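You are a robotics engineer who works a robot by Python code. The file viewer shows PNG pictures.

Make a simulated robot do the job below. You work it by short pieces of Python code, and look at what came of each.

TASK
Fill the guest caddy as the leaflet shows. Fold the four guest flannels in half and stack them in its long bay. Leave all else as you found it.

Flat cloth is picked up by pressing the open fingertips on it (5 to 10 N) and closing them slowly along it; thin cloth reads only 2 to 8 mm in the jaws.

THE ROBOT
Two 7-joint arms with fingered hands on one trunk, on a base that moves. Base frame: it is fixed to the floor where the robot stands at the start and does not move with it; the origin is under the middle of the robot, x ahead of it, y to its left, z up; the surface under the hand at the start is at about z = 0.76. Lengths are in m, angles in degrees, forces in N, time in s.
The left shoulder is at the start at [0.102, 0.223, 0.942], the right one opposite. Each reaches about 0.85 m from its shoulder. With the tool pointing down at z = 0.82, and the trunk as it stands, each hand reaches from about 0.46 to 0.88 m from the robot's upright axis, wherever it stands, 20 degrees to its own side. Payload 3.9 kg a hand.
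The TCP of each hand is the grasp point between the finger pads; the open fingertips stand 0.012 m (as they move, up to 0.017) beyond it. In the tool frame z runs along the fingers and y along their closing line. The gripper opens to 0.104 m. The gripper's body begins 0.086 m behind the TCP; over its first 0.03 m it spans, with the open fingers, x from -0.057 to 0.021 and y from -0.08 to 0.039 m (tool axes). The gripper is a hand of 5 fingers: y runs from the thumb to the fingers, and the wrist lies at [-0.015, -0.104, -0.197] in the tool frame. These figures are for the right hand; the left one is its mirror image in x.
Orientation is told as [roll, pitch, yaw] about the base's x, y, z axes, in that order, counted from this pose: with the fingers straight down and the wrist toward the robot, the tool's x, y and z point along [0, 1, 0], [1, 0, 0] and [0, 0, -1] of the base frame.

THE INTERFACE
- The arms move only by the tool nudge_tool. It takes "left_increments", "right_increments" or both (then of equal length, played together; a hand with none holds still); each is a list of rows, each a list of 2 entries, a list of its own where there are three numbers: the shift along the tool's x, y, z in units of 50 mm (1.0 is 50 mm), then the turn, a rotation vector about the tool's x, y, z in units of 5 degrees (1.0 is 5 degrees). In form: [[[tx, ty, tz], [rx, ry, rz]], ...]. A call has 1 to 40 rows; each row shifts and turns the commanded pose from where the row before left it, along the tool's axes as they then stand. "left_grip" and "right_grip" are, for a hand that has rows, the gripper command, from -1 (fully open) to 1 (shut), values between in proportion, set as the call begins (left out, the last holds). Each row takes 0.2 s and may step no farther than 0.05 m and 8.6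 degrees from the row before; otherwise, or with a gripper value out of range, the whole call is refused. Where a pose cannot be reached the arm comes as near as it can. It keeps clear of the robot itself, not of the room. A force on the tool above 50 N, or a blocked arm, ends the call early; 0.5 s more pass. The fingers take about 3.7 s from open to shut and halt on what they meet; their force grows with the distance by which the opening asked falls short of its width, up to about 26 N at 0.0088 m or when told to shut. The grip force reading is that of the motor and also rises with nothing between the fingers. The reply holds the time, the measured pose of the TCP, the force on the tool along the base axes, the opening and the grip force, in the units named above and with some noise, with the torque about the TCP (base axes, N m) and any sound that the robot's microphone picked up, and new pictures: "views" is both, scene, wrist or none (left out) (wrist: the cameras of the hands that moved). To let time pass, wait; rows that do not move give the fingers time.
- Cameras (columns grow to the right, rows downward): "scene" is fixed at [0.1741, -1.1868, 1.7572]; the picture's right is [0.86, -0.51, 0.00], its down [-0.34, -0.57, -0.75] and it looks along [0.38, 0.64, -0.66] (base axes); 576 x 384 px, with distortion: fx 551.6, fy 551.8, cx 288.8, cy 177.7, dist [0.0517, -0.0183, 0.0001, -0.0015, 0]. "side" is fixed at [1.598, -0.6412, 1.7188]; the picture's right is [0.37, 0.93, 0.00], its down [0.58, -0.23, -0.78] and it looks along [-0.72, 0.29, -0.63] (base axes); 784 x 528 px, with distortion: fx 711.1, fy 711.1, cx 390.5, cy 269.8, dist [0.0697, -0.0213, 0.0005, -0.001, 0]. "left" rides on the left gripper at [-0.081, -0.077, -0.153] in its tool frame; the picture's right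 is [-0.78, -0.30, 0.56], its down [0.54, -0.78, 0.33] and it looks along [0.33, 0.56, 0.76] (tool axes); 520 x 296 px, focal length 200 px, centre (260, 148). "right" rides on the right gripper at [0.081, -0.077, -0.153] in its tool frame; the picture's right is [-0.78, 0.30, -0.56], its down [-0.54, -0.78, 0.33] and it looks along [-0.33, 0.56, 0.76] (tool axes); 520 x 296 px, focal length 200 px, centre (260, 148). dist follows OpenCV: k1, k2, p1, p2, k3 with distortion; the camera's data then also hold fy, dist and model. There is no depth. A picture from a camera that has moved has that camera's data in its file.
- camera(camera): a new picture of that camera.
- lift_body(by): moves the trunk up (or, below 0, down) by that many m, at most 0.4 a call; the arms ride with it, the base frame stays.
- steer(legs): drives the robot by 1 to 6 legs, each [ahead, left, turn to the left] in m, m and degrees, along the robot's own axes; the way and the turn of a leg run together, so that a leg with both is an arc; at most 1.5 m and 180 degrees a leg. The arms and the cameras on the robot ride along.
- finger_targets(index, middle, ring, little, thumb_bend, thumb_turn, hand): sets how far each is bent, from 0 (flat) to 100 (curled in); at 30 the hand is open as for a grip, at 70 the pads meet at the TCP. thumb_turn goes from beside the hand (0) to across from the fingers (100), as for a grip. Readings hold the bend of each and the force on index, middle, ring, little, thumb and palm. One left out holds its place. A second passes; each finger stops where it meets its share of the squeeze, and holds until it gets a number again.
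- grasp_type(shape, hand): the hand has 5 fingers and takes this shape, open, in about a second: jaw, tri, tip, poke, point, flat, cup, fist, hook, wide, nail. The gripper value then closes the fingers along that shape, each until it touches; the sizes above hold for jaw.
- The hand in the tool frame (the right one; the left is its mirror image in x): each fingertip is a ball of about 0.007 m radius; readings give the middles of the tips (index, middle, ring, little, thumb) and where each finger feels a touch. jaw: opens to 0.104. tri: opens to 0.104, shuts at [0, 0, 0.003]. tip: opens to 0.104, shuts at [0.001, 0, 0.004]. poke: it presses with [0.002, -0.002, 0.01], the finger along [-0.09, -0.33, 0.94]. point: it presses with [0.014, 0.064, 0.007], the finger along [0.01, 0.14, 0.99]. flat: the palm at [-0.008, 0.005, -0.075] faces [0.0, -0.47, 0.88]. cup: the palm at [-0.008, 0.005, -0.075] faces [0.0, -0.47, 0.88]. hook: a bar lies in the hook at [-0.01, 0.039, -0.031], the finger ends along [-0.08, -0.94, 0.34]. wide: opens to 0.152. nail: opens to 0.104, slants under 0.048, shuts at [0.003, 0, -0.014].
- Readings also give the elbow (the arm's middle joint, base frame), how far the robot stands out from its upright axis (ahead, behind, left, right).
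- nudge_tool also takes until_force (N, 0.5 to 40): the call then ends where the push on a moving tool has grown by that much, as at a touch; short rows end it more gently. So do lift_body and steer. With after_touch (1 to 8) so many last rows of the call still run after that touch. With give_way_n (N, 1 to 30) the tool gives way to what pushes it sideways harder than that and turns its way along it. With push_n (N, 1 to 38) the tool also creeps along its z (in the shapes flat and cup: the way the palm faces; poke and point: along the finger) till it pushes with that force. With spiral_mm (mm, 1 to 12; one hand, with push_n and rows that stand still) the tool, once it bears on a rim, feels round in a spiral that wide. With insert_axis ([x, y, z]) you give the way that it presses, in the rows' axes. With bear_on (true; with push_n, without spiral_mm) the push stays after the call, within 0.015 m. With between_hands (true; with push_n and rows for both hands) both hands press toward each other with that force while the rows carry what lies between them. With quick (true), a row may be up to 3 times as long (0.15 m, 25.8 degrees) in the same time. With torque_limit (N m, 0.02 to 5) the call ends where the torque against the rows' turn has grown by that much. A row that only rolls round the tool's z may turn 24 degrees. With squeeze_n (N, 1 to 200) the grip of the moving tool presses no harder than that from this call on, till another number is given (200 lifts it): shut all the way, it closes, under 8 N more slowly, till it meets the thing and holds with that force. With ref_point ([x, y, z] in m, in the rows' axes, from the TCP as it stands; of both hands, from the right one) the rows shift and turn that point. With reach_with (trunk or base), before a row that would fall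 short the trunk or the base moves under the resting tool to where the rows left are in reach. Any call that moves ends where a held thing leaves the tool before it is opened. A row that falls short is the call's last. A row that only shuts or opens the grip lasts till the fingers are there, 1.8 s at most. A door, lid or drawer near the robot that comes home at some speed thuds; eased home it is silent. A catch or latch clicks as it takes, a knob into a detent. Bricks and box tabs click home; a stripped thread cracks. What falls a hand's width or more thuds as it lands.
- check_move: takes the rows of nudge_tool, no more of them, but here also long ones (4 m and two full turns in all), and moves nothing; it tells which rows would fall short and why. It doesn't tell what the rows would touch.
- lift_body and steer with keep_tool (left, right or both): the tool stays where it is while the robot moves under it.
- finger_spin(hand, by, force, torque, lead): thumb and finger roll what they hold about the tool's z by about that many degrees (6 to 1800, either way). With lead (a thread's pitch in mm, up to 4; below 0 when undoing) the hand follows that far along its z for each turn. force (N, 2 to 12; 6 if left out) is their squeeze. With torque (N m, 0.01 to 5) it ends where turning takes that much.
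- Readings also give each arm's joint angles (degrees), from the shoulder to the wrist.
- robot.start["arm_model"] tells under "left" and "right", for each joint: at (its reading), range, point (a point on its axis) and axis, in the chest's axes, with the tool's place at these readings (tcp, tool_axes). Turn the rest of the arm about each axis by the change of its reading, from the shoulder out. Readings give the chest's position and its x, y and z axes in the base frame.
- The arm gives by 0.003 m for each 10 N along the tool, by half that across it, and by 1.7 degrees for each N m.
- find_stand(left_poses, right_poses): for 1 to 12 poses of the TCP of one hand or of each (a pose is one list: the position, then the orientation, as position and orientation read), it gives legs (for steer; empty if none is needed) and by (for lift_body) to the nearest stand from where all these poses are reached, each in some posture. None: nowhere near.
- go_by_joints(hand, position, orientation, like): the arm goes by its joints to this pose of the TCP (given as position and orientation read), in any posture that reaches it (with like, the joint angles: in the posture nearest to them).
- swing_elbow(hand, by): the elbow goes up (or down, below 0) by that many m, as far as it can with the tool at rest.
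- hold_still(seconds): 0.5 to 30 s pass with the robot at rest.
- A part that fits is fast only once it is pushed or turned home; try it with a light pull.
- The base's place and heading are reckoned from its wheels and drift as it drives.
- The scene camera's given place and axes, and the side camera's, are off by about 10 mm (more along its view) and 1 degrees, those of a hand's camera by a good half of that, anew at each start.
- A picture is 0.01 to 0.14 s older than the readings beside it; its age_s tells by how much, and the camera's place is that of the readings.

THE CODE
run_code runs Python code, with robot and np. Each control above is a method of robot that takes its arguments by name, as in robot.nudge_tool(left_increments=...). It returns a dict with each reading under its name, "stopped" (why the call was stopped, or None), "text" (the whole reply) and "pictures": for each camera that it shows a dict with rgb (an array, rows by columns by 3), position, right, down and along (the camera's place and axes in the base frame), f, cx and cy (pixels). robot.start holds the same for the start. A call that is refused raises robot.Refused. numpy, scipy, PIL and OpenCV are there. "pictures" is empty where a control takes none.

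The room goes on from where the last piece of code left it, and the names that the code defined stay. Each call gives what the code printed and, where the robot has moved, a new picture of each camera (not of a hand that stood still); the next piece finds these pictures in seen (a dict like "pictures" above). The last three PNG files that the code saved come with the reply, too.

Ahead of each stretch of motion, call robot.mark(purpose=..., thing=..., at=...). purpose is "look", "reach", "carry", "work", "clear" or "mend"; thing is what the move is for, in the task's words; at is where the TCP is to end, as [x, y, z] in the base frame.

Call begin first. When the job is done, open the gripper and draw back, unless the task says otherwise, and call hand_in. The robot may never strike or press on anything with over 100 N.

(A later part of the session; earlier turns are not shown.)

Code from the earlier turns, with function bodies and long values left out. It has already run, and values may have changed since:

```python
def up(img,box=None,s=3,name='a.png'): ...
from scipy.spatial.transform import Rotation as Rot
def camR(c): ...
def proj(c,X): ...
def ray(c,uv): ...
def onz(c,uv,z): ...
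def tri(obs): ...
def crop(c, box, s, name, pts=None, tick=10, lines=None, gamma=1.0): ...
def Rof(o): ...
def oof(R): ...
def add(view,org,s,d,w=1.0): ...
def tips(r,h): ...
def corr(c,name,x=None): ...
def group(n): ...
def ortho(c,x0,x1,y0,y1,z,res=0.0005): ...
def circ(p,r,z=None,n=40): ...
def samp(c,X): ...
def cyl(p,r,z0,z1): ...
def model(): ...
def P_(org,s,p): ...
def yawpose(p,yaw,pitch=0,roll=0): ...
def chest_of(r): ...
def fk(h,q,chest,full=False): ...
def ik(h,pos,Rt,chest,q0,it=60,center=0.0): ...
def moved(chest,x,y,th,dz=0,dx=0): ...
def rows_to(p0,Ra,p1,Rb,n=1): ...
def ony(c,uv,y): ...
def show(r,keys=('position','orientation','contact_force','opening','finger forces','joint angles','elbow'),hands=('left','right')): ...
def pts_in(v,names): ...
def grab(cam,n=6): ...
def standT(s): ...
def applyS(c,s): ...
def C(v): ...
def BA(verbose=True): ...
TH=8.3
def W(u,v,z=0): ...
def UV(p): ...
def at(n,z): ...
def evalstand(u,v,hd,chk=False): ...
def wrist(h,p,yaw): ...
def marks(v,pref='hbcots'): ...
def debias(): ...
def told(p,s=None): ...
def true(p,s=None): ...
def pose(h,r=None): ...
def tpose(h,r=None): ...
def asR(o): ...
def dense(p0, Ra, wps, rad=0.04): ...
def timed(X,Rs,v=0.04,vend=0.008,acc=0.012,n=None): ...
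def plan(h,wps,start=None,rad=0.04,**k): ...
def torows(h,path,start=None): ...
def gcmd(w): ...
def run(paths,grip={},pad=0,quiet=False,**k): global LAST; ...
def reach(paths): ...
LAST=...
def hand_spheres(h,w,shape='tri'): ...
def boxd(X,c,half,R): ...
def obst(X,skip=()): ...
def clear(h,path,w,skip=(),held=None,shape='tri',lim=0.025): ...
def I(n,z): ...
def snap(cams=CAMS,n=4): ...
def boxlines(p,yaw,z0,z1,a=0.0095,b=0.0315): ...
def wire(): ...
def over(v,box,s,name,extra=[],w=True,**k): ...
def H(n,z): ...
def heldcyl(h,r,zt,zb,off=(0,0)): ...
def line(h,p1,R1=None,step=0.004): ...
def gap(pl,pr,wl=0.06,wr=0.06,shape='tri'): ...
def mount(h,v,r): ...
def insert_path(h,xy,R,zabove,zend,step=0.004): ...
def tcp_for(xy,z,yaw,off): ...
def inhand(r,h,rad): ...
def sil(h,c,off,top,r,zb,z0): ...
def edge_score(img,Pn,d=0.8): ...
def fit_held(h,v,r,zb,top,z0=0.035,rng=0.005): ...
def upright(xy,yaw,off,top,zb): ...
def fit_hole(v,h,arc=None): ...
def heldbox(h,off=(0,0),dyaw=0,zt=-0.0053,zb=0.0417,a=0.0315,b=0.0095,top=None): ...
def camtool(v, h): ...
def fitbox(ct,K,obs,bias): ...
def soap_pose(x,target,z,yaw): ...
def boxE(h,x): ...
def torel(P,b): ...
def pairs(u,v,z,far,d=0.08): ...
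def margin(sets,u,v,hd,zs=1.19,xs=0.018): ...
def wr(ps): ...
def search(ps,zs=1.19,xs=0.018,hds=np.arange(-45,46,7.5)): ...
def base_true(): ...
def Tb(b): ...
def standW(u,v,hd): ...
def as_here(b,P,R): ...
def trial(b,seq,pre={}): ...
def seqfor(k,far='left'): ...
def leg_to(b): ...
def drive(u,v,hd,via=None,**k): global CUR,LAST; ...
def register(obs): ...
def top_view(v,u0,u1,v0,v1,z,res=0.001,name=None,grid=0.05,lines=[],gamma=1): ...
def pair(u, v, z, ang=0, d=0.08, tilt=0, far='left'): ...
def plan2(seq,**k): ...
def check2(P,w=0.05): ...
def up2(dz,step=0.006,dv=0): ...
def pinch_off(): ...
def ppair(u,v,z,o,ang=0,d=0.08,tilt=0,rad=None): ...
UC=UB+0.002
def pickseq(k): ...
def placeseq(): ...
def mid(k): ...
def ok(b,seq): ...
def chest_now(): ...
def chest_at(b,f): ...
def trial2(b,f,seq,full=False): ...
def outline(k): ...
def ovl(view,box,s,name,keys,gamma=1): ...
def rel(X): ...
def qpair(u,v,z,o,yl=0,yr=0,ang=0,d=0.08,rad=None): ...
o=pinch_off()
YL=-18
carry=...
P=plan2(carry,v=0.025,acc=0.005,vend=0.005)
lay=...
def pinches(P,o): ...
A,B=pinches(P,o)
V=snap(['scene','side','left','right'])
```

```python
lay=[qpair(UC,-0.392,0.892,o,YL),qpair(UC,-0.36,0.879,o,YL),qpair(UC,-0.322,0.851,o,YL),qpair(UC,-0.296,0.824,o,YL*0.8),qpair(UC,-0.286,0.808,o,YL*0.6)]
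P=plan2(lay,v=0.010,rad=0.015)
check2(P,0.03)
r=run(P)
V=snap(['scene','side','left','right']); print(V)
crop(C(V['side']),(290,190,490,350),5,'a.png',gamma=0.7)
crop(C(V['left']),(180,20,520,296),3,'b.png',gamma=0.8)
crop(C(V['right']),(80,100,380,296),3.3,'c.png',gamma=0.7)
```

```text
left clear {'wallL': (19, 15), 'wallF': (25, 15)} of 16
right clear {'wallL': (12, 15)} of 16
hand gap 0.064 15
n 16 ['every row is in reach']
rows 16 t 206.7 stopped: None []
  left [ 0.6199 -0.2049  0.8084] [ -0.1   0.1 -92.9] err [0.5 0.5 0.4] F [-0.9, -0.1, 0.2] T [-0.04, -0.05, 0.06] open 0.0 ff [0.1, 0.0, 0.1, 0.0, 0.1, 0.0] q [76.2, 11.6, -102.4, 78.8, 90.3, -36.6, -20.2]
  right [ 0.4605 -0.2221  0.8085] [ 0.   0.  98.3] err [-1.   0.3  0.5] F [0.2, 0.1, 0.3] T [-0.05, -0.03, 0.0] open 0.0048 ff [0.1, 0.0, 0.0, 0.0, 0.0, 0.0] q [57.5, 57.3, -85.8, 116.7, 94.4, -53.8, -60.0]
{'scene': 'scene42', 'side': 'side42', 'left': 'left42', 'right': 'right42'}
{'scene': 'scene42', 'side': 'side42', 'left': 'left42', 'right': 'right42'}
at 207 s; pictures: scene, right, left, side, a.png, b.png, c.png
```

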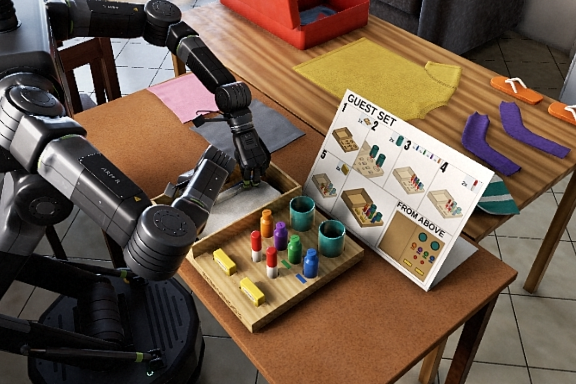

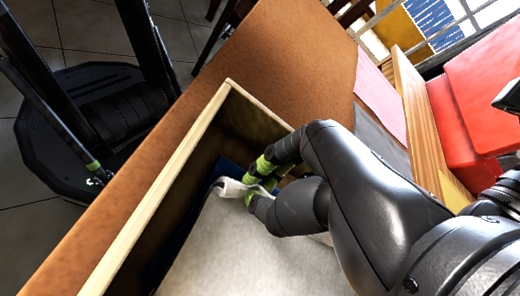

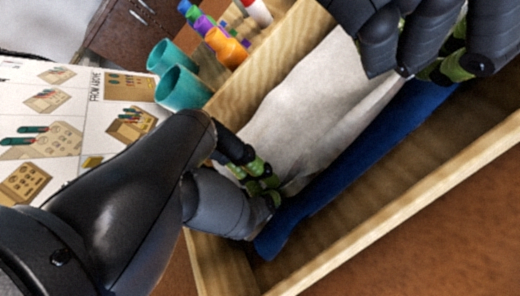

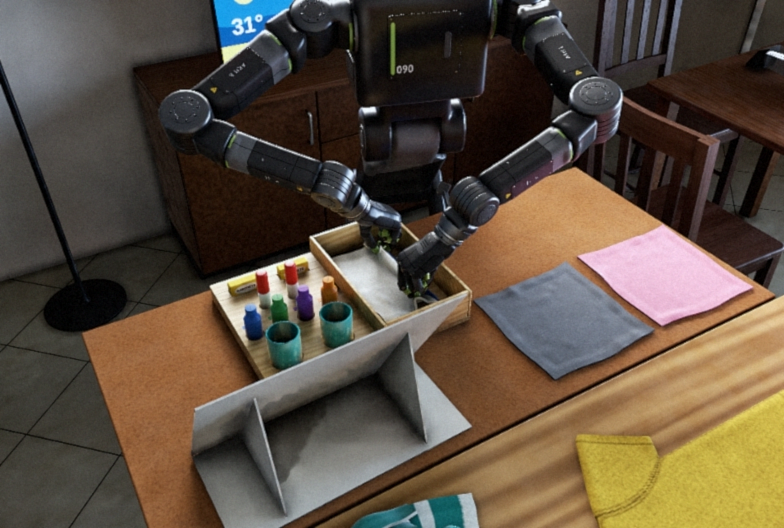

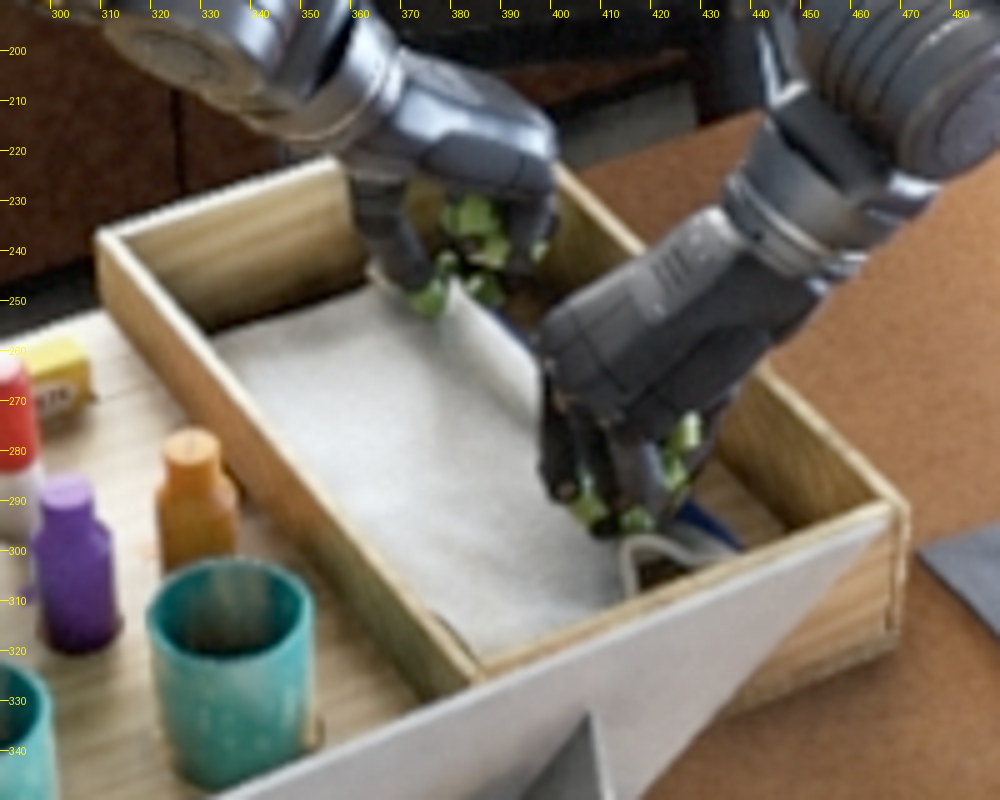

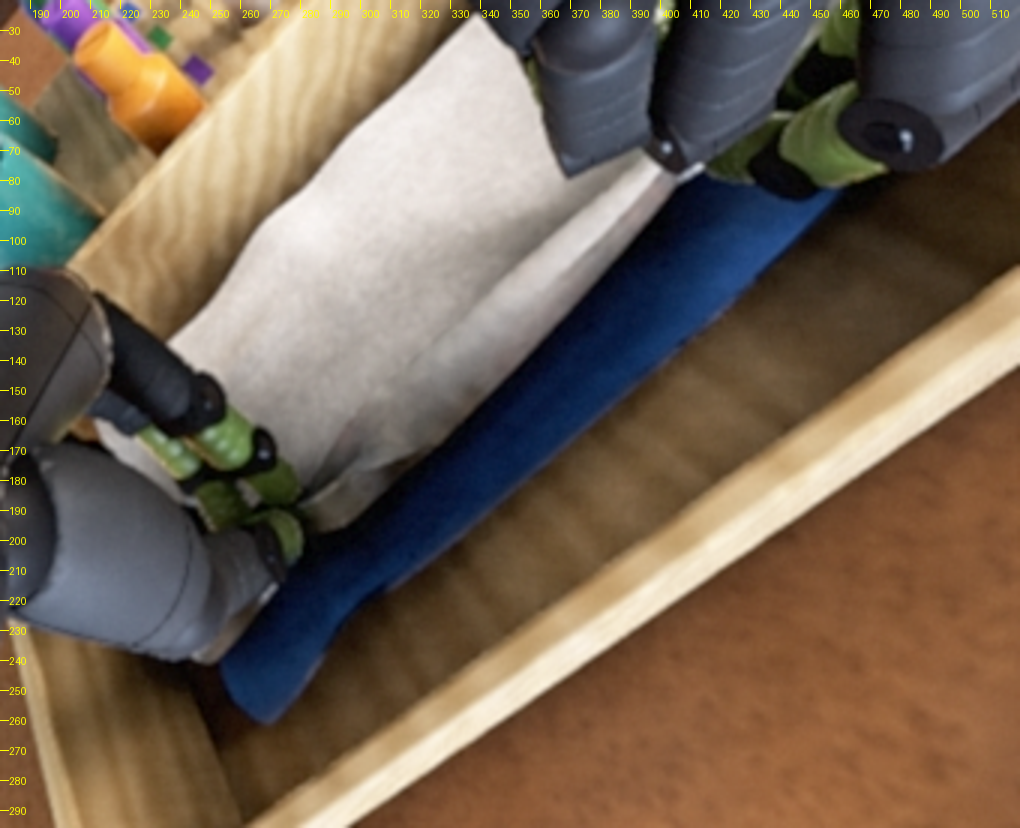

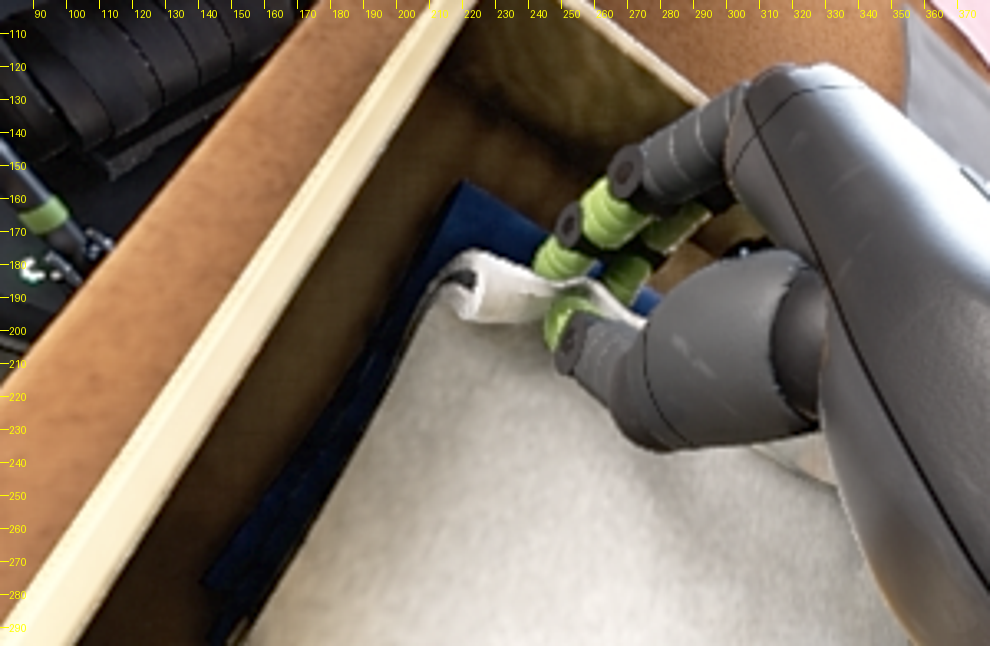

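```python
WL=[[(0.35,-0.404),(0.655,-0.404),(0.655,-0.223),(0.35,-0.223),(0.35,-0.404)]]
top_view('left42',0.32,0.69,-0.44,-0.19,0.784,0.0004,'a.png',lines=WL)
top_view('right42',0.32,0.69,-0.44,-0.19,0.784,0.0004,'b.png',lines=WL,gamma=0.7)
crop(C('scene42'),(170,150,320,260),7,'c.png',gamma=0.8)
```

```text
at 207 s; pictures: a.png, b.png, c.png
```

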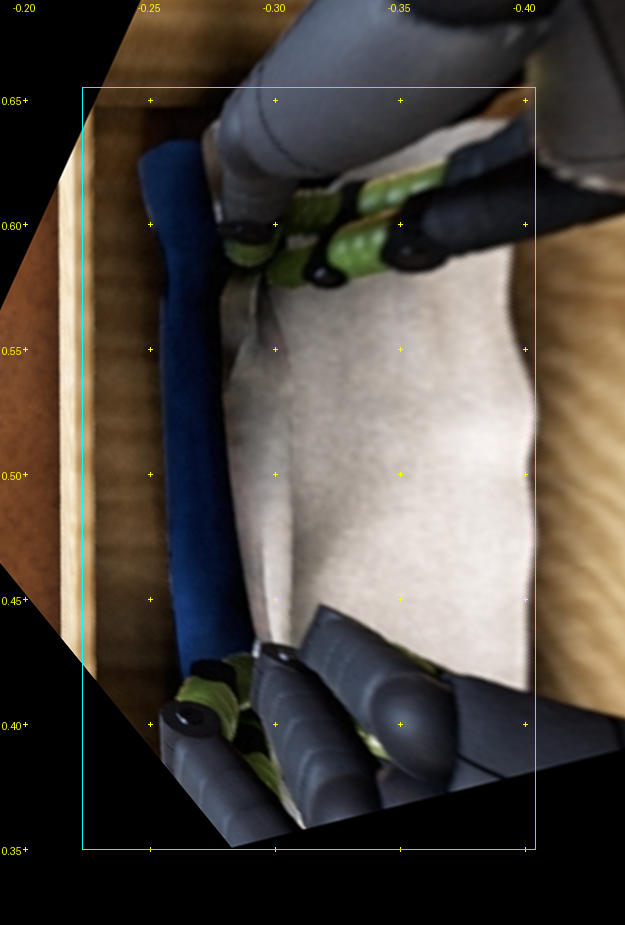

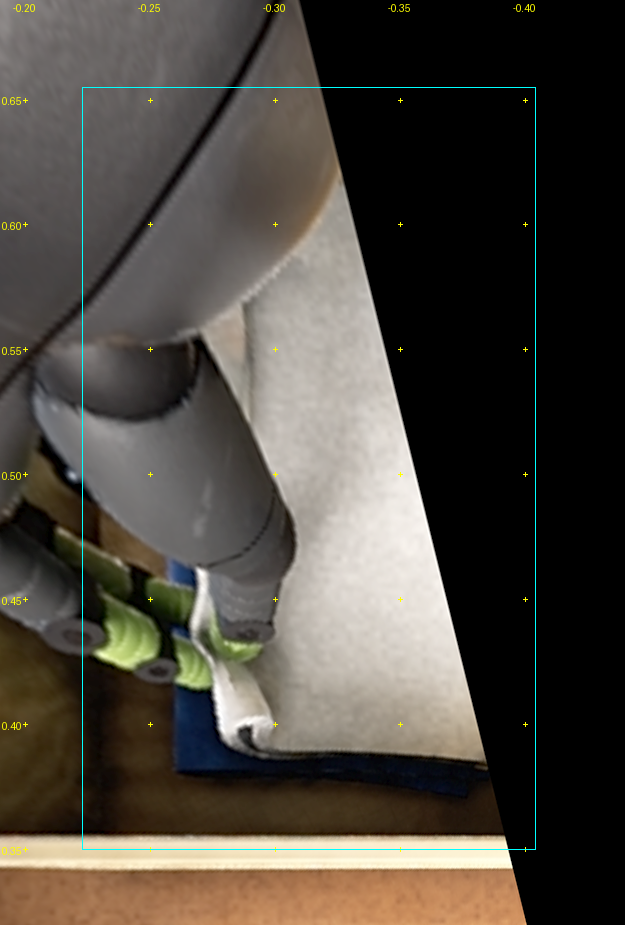

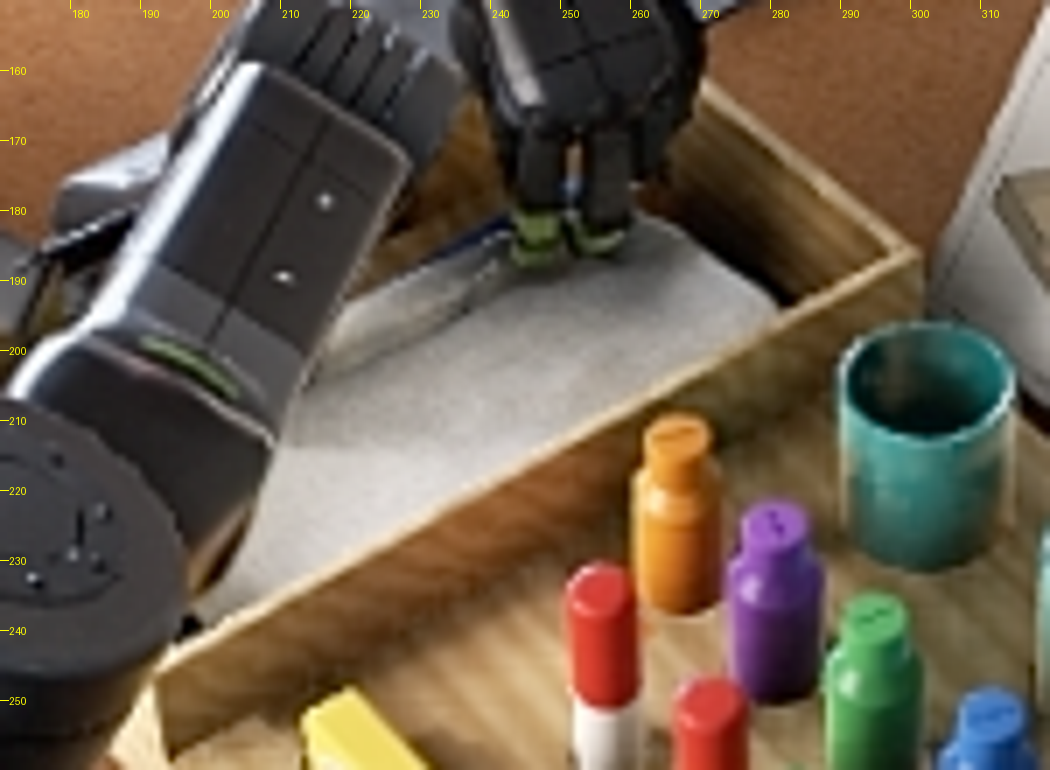

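```python
P=plan2([qpair(UC-0.004,-0.279,0.808,o,YL*0.6)],v=0.004,rad=0.015)
check2(P,0.026)
r=run(P)
robot.mark(purpose="clear",thing="white flannel",at=[float(x) for x in W(UC,-0.28,0.90)])
r=run({'left':[],'right':[]},grip={'left':0.028,'right':0.026},pad=5)
V=snap(['scene','side','left','right']); print(V)
crop(C(V['side']),(290,190,490,350),5,'a.png',gamma=0.7)
crop(C(V['left']),(180,20,520,296),3,'b.png',gamma=0.8)
crop(C(V['right']),(80,100,380,296),3.3,'c.png',gamma=0.7)
```

```text
left clear {'wallL': (13, 2)} of 3
right clear {'wallL': (7, 2)} of 3
hand gap 0.064 2
n 3 ['every row is in reach']
rows 3 t 207.8 stopped: None []
  left [ 0.6146 -0.1987  0.8078] [ -0.1   0.1 -92.4] err [ 0.2  0.3 -0.2] F [0.0, -0.2, 0.2] T [-0.01, -0.03, 0.02] open 0.0 ff [0.1, 0.0, 0.0, 0.1, 0.0, 0.1] q [76.5, 12.9, -103.1, 81.2, 88.4, -36.0, -17.5]
  right [ 0.4567 -0.2158  0.8082] [ 0.   0.  98.3] err [0.2 0.3 0.2] F [0.6, -0.1, -0.3] T [-0.01, 0.06, 0.04] open 0.0048 ff [0.1, 0.0, 0.1, 0.1, 0.0, 0.1] q [57.3, 56.8, -86.1, 117.6, 93.1, -53.4, -58.4]
rows 5 t 209.6 stopped: None []
  left [ 0.6144 -0.1988  0.8078] [ -0.2   0.1 -92.4] err None F [-0.1, 0.1, 0.1] T [0.0, -0.03, 0.02] open 0.028 ff [0.0, 0.0, 0.0, 0.0, 0.0, 0.0] q [76.5, 12.8, -103.1, 81.2, 88.4, -36.0, -17.5]
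  right [ 0.457  -0.216   0.8083] [ 0.   0.  98.3] err None F [0.0, 0.0, -0.1] T [0.0, 0.0, 0.01] open 0.0256 ff [0.0, 0.0, 0.0, 0.0, 0.0, 0.0] q [57.3, 56.8, -86.1, 117.6, 93.2, -53.4, -58.4]
{'scene': 'scene43', 'side': 'side43', 'left': 'left43', 'right': 'right43'}
{'scene': 'scene43', 'side': 'side43', 'left': 'left43', 'right': 'right43'}
at 210 s; pictures: scene, right, left, side, a.png, b.png, c.png
```

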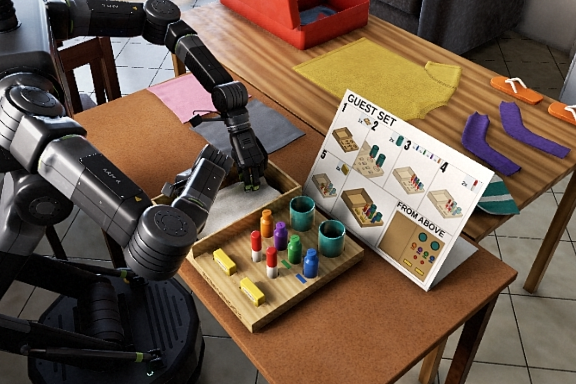

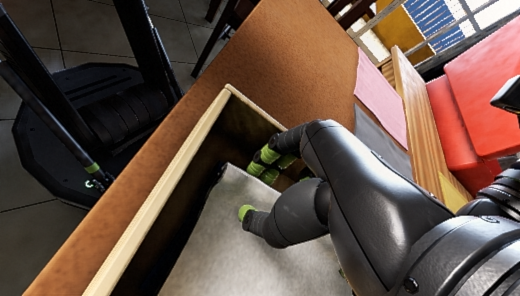

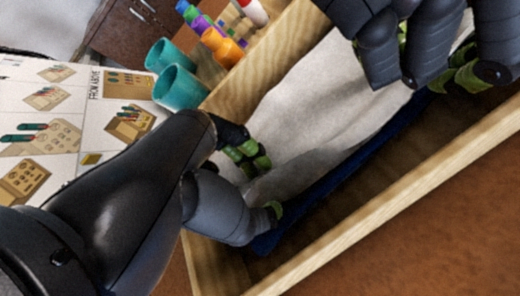

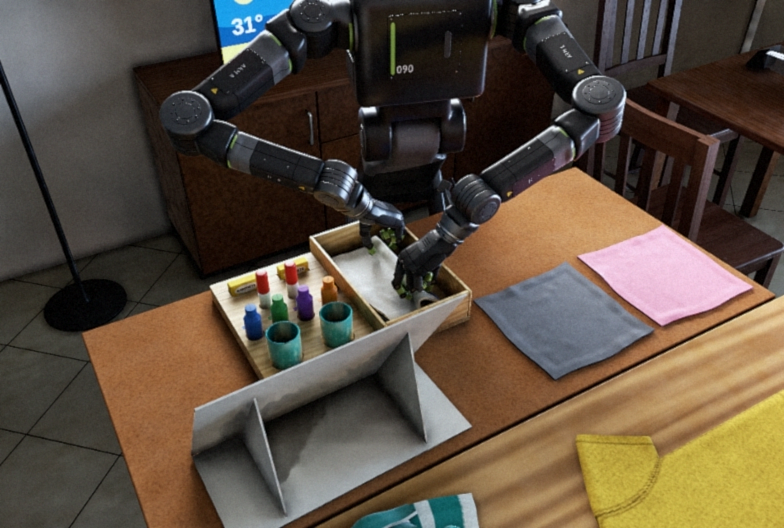

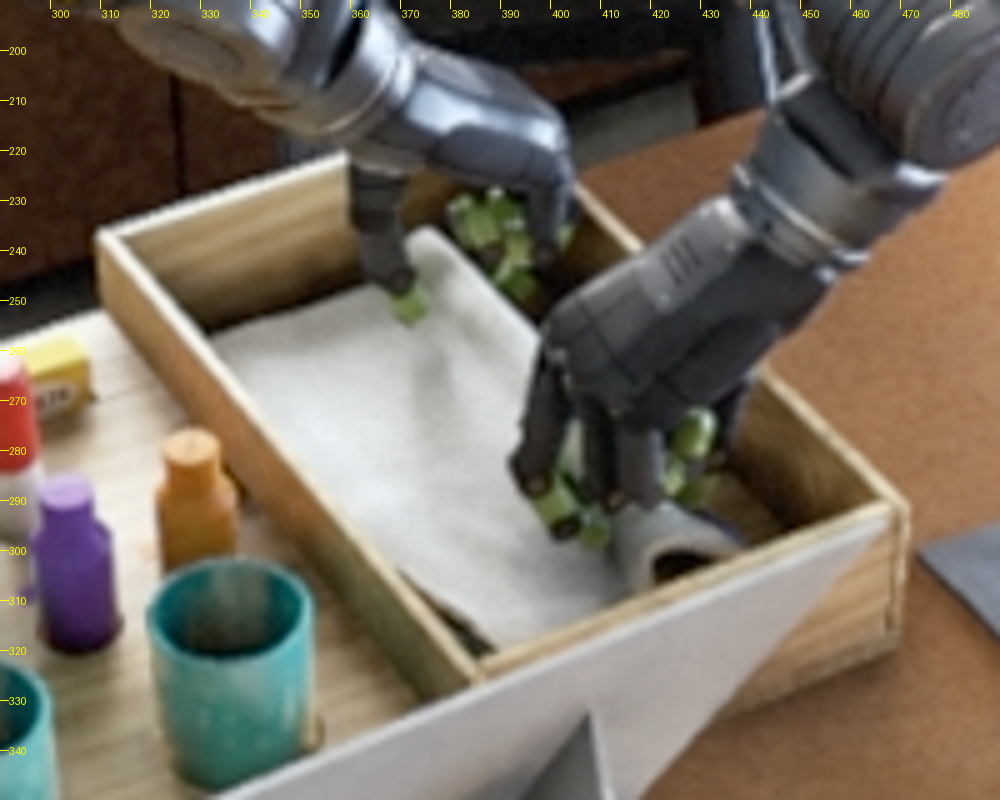

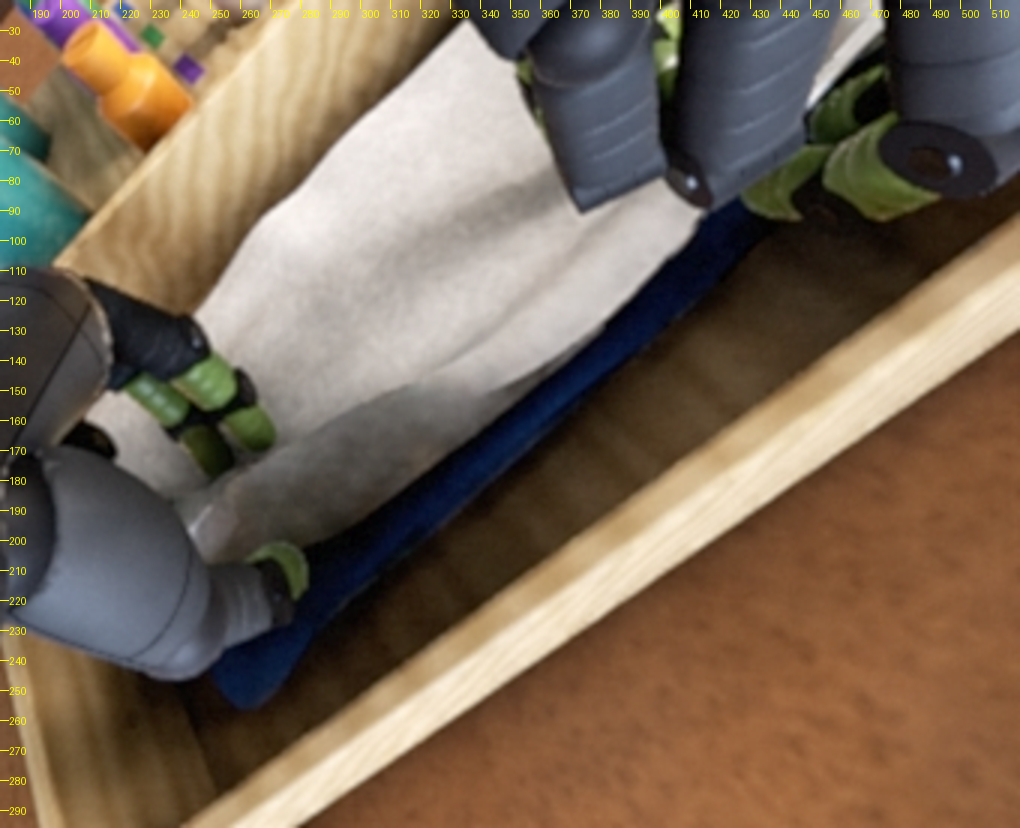

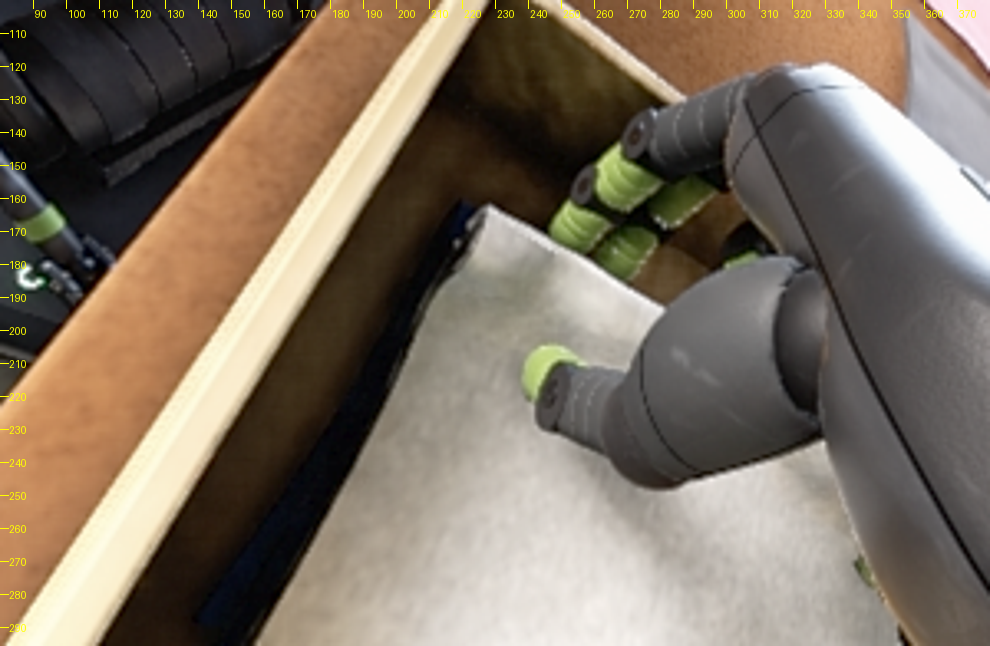

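```python
P=plan2([qpair(UC-0.004,-0.279,0.84,o,YL*0.6),qpair(UC,-0.275,0.90,o,YL*0.4)],v=0.02,acc=0.005,rad=0.02)
check2(P,0.027)
r=run(P)
V=snap(['scene','side','left','right']); print(V)
top_view(V['left'],0.32,0.69,-0.44,-0.19,0.786,0.0004,'a.png',lines=WL,gamma=0.8)
top_view(V['right'],0.32,0.69,-0.44,-0.19,0.786,0.0004,'b.png',lines=WL,gamma=0.7)
crop(C(V['side']),(290,190,490,350),5,'c.png',gamma=0.7)
```

```text
left clear {'wallL': (16, 0)} of 7
right clear {'wallL': (12, 0)} of 7
hand gap 0.058 6
n 7 ['every row is in reach']
rows 7 t 211.5 stopped: None []
  left [ 0.6178 -0.1945  0.8994] [  0.1  -0.3 -88.8] err [-0.4 -0.  -0.6] F [-0.1, 0.0, 0.0] T [-0.01, -0.01, 0.02] open 0.028 ff [0.1, 0.0, 0.0, 0.0, 0.1, 0.0] q [86.3, 16.6, -100.1, 90.9, 88.0, -41.3, -5.7]
  right [ 0.4593 -0.2118  0.8996] [ 0.   0.  98.3] err [-0.6 -0.2 -0.4] F [-0.3, 0.0, -0.1] T [0.01, -0.02, -0.01] open 0.0256 ff [0.0, 0.0, 0.1, 0.0, 0.0, 0.0] q [67.3, 59.4, -81.2, 125.5, 100.4, -61.1, -50.2]
{'scene': 'scene44', 'side': 'side44', 'left': 'left44', 'right': 'right44'}
{'scene': 'scene44', 'side': 'side44', 'left': 'left44', 'right': 'right44'}
at 212 s; pictures: scene, right, left, side, a.png, b.png, c.png
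```

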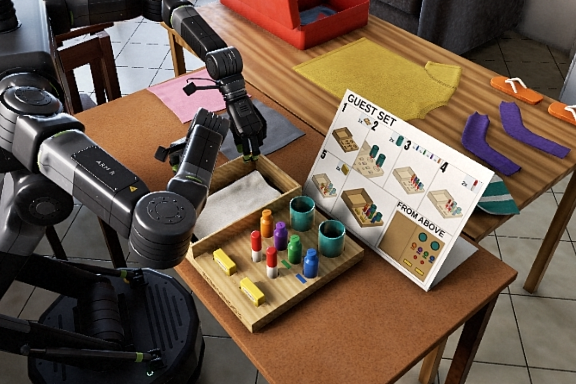

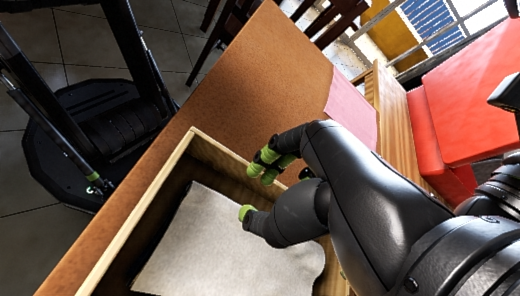

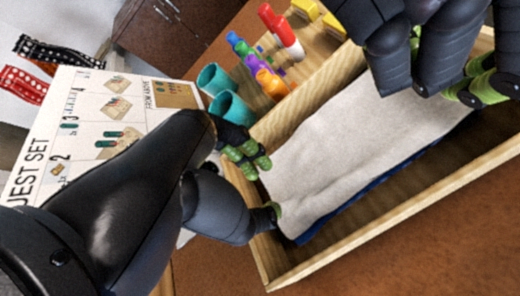

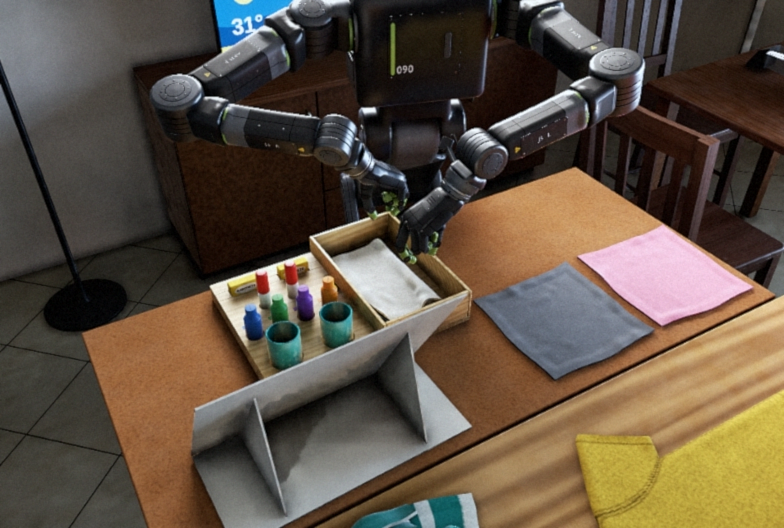

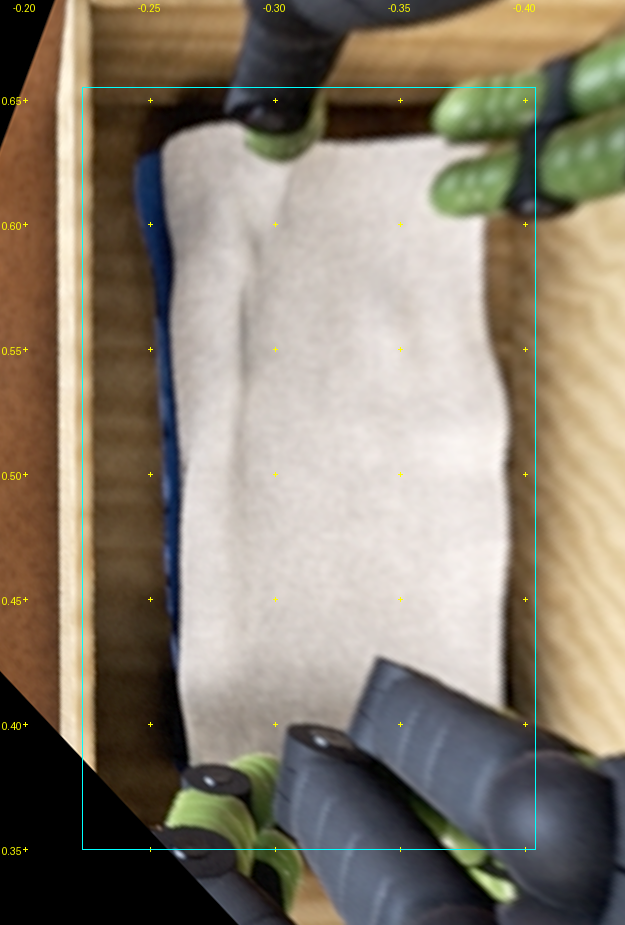

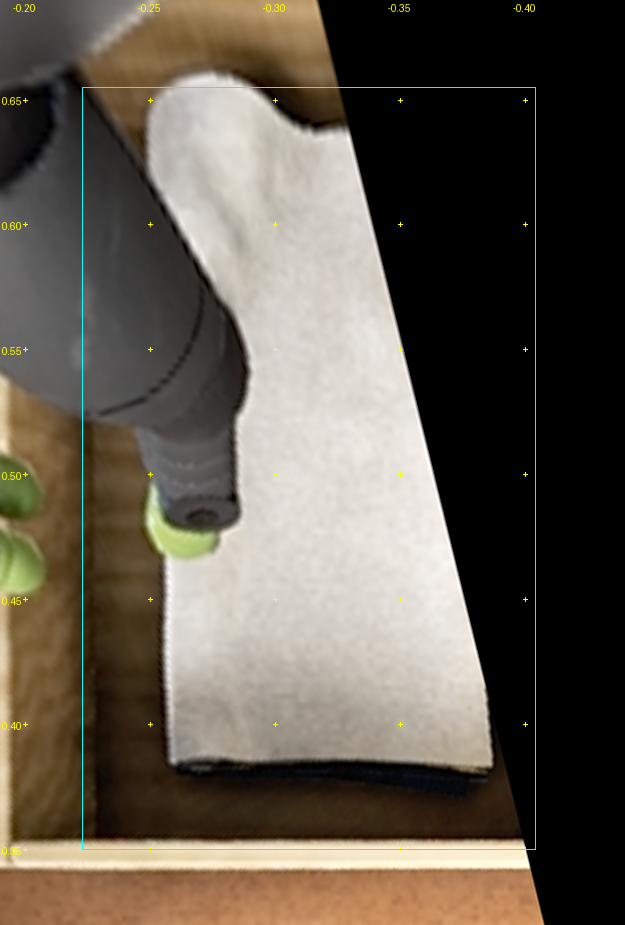

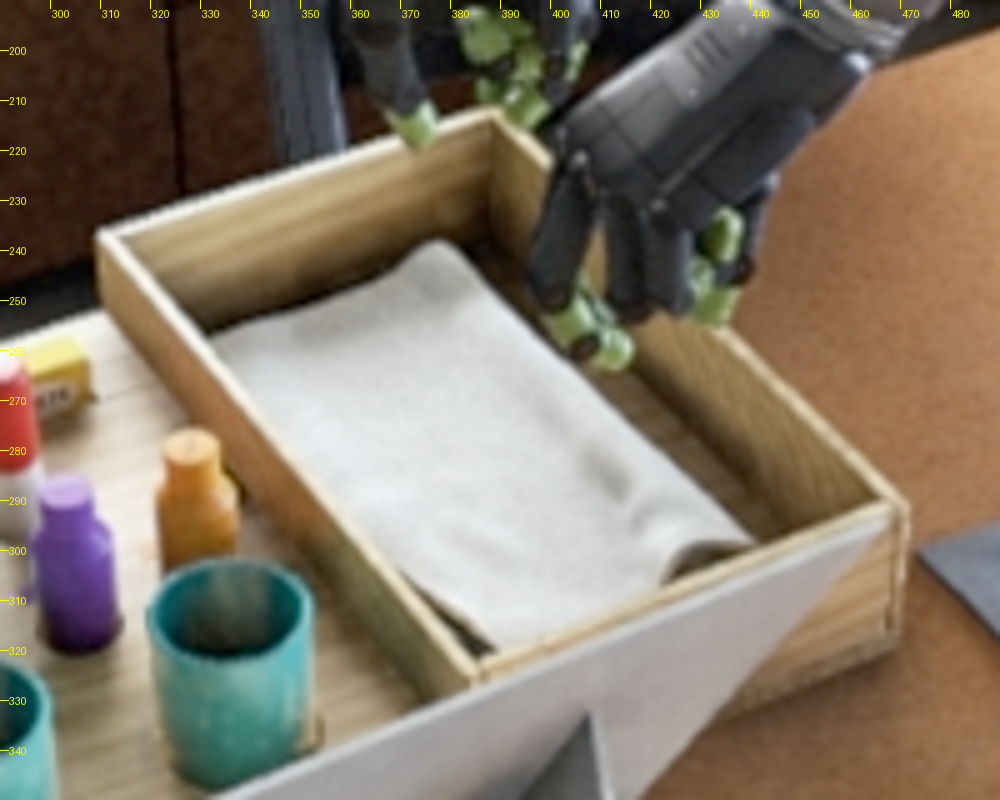

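```python
top_view('side44',0.58,0.92,-0.22,0.38,0.765,0.0006,'a.png',lines=[outline('G'),outline('P')])
top_view('left40',0.58,0.92,-0.22,0.38,0.765,0.0006,'b.png',lines=[outline('G'),outline('P')],gamma=0.7)
top_view('scene34',0.58,0.92,-0.22,0.38,0.765,0.0006,'c.png',lines=[outline('G'),outline('P')])
```

```text
at 212 s; pictures: a.png, b.png, c.png
```

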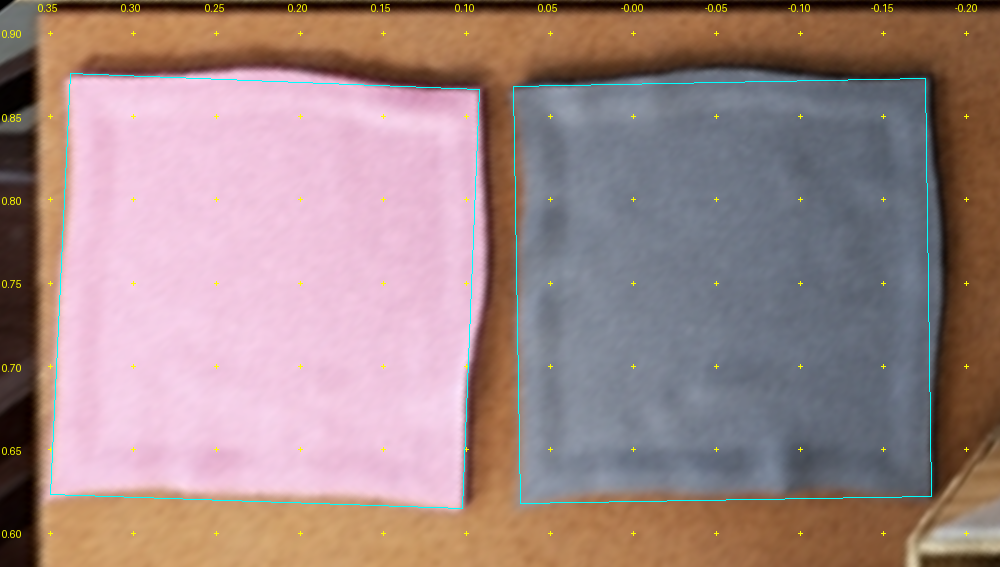

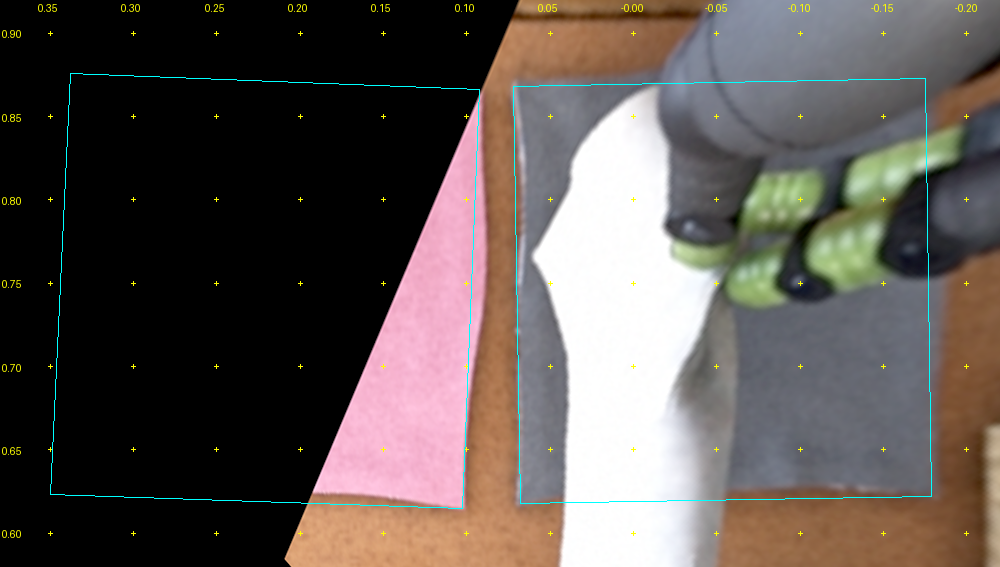

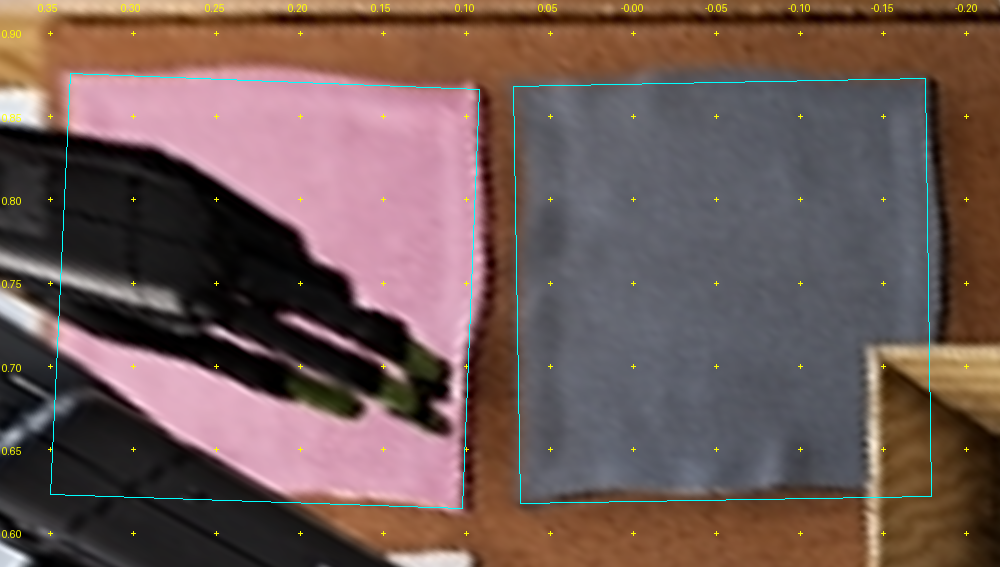

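```python
u,v,a=0.749,-0.056,0.3
robot.mark(purpose="reach",thing="grey flannel",at=[float(x) for x in W(u,v,0.774)])
P=plan2([pair(u-0.02,v-0.02,0.895,a),pair(u,v,0.780,a)],rad=0.06)
check2(P)
t=robot.check_move(**{h+'_increments':torows(h,P[h]) for h in P})['text']
if 'every row is in reach' in t:
    r=run(P,grip={'left':0.052,'right':0.052})
    V=snap(['scene','side','left','right']); print(V)
```

```text
left clear {} of 14
right clear {} of 14
hand gap 0.052 8
n 14 ['every row is in reach']
rows 14 t 215.6 stopped: None []
  left [0.8281 0.0643 0.7807] [  0.2   0.1 -81.4] err [-0.2 -0.4  0.7] F [0.0, 0.0, 0.3] T [0.01, 0.01, 0.01] open 0.0508 ff [0.0, 0.0, 0.0, 0.0, 0.0, 0.1] q [68.7, 26.6, -83.3, 40.1, 116.9, -56.4, -74.8]
  right [0.6708 0.0412 0.7805] [-0.3  0.1 98.9] err [0.7 0.5 0.5] F [-0.2, 0.1, 0.2] T [-0.02, -0.02, 0.0] open 0.05 ff [0.0, 0.0, 0.0, 0.0, 0.0, 0.1] q [64.5, -4.9, -83.4, 48.7, 97.8, -59.6, -66.6]
{'scene': 'scene45', 'side': 'side45', 'left': 'left45', 'right': 'right45'}
{'scene': 'scene45', 'side': 'side45', 'left': 'left45', 'right': 'right45'}
at 216 s; pictures: scene, right, left, side
```

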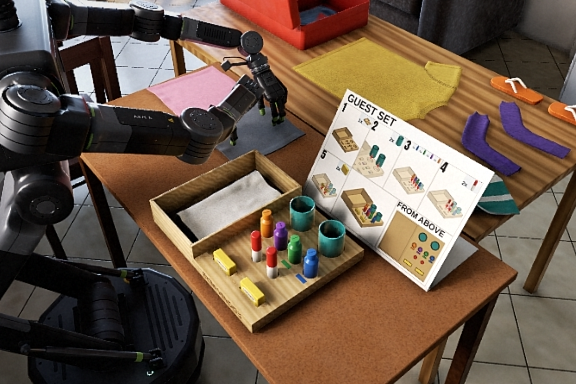

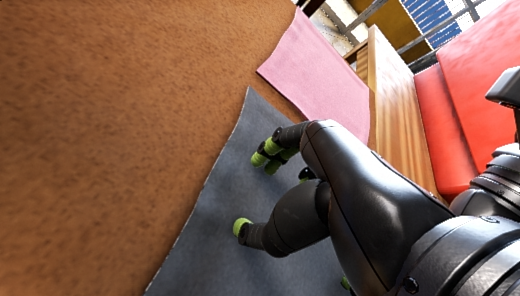

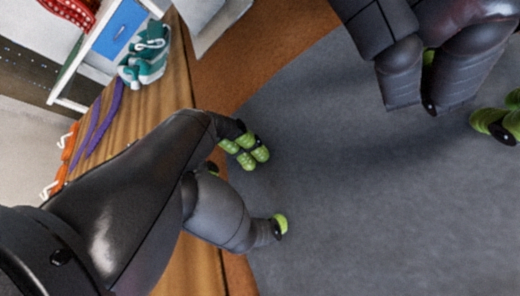

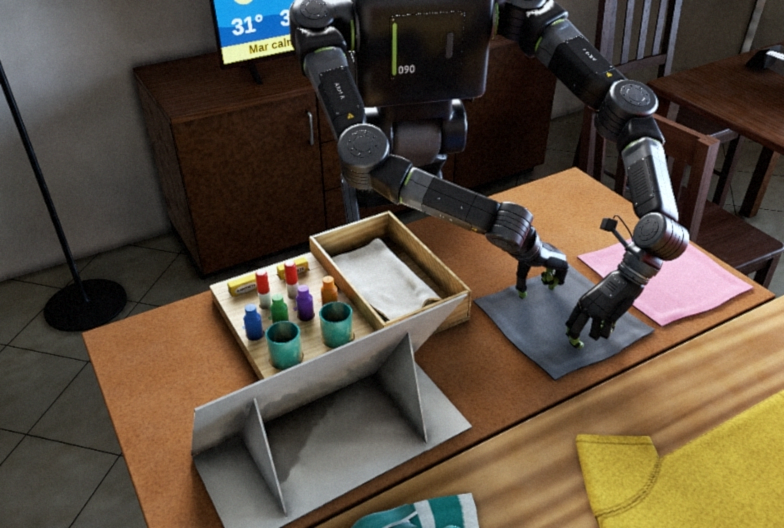

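```python
r=run({'left':[],'right':[]},pad=7,push_n=7.5)
print([UV(tpose(h)[0]) for h in('left','right')])
if min(LAST['left_contact_force'][2],LAST['right_contact_force'][2])>4.5:
    r=run({'left':[],'right':[]},pad=11,push_n=7.5,grip={'left':0,'right':0},squeeze_n=15)
V=snap(['scene','side','left','right']); print(V)
print(LAST['left_fingertips'],LAST['right_fingertips'])
crop(C(V['side']),(470,240,670,390),5,'a.png',gamma=0.7)
crop(C(V['left']),(200,130,360,240),7,'b.png',gamma=0.7)
crop(C(V['right']),(190,130,320,240),7,'c.png',gamma=0.7)
```

```text
rows 7 t 217.5 stopped: None []
  left [0.8286 0.064  0.7742] [  0.2  -0.2 -81.4] err None F [-1.2, 1.4, 7.8] T [-0.13, 0.01, -0.01] open 0.0508 ff [0.0, 0.1, 0.0, 0.0, 0.0, 0.0] q [67.9, 25.1, -82.3, 36.9, 117.2, -56.8, -76.9]
  right [0.6705 0.0421 0.7735] [-0.3  0.  98.8] err None F [0.0, -1.2, 7.5] T [-0.07, 0.05, 0.04] open 0.0522 ff [0.1, 0.1, 0.0, 0.1, 0.0, 0.0] q [63.8, -5.8, -83.0, 46.4, 97.8, -59.5, -68.3]
[array([ 0.8292, -0.0563,  0.7742]), array([ 0.6696, -0.0551,  0.7735])]
rows 11 t 222.5 stopped: None []
  left [0.8296 0.0618 0.7746] [  0.2  -0.4 -81.3] err None F [0.6, -2.1, 7.8] T [-0.09, 0.0, 0.08] open 0.0054 ff [0.1, 0.0, 0.1, 0.0, 0.0, 0.1] q [67.9, 24.9, -82.2, 36.9, 117.1, -56.7, -76.7]
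  right [0.6712 0.0447 0.774 ] [-0.5 -0.3 98.9] err None F [2.0, 5.2, 7.7] T [0.0, 0.0, 0.0] open 0.0 ff [0.1, 0.0, 0.0, 0.1, 0.0, 0.0] q [63.6, -6.0, -82.7, 46.4, 97.7, -59.4, -68.4]
{'scene': 'scene46', 'side': 'side46', 'left': 'left46', 'right': 'right46'}
{'scene': 'scene46', 'side': 'side46', 'left': 'left46', 'right': 'right46'}
[[-0.0086, 0.0089, 0.0046], [0.0087, 0.0093, 0.0018], [0.0262, -0.0044, -0.0668], [0.0368, -0.005, -0.0704], [-0.0016, -0.0068, 0.0002]] [[0.0095, 0.0027, 0.0041], [-0.0072, 0.0002, 0.0042], [-0.0252, -0.0048, -0.0651], [-0.0367, -0.0066, -0.0703], [0.0016, -0.0154, 0.0035]]
at 222 s; pictures: scene, right, left, side, a.png, b.png, c.png
```

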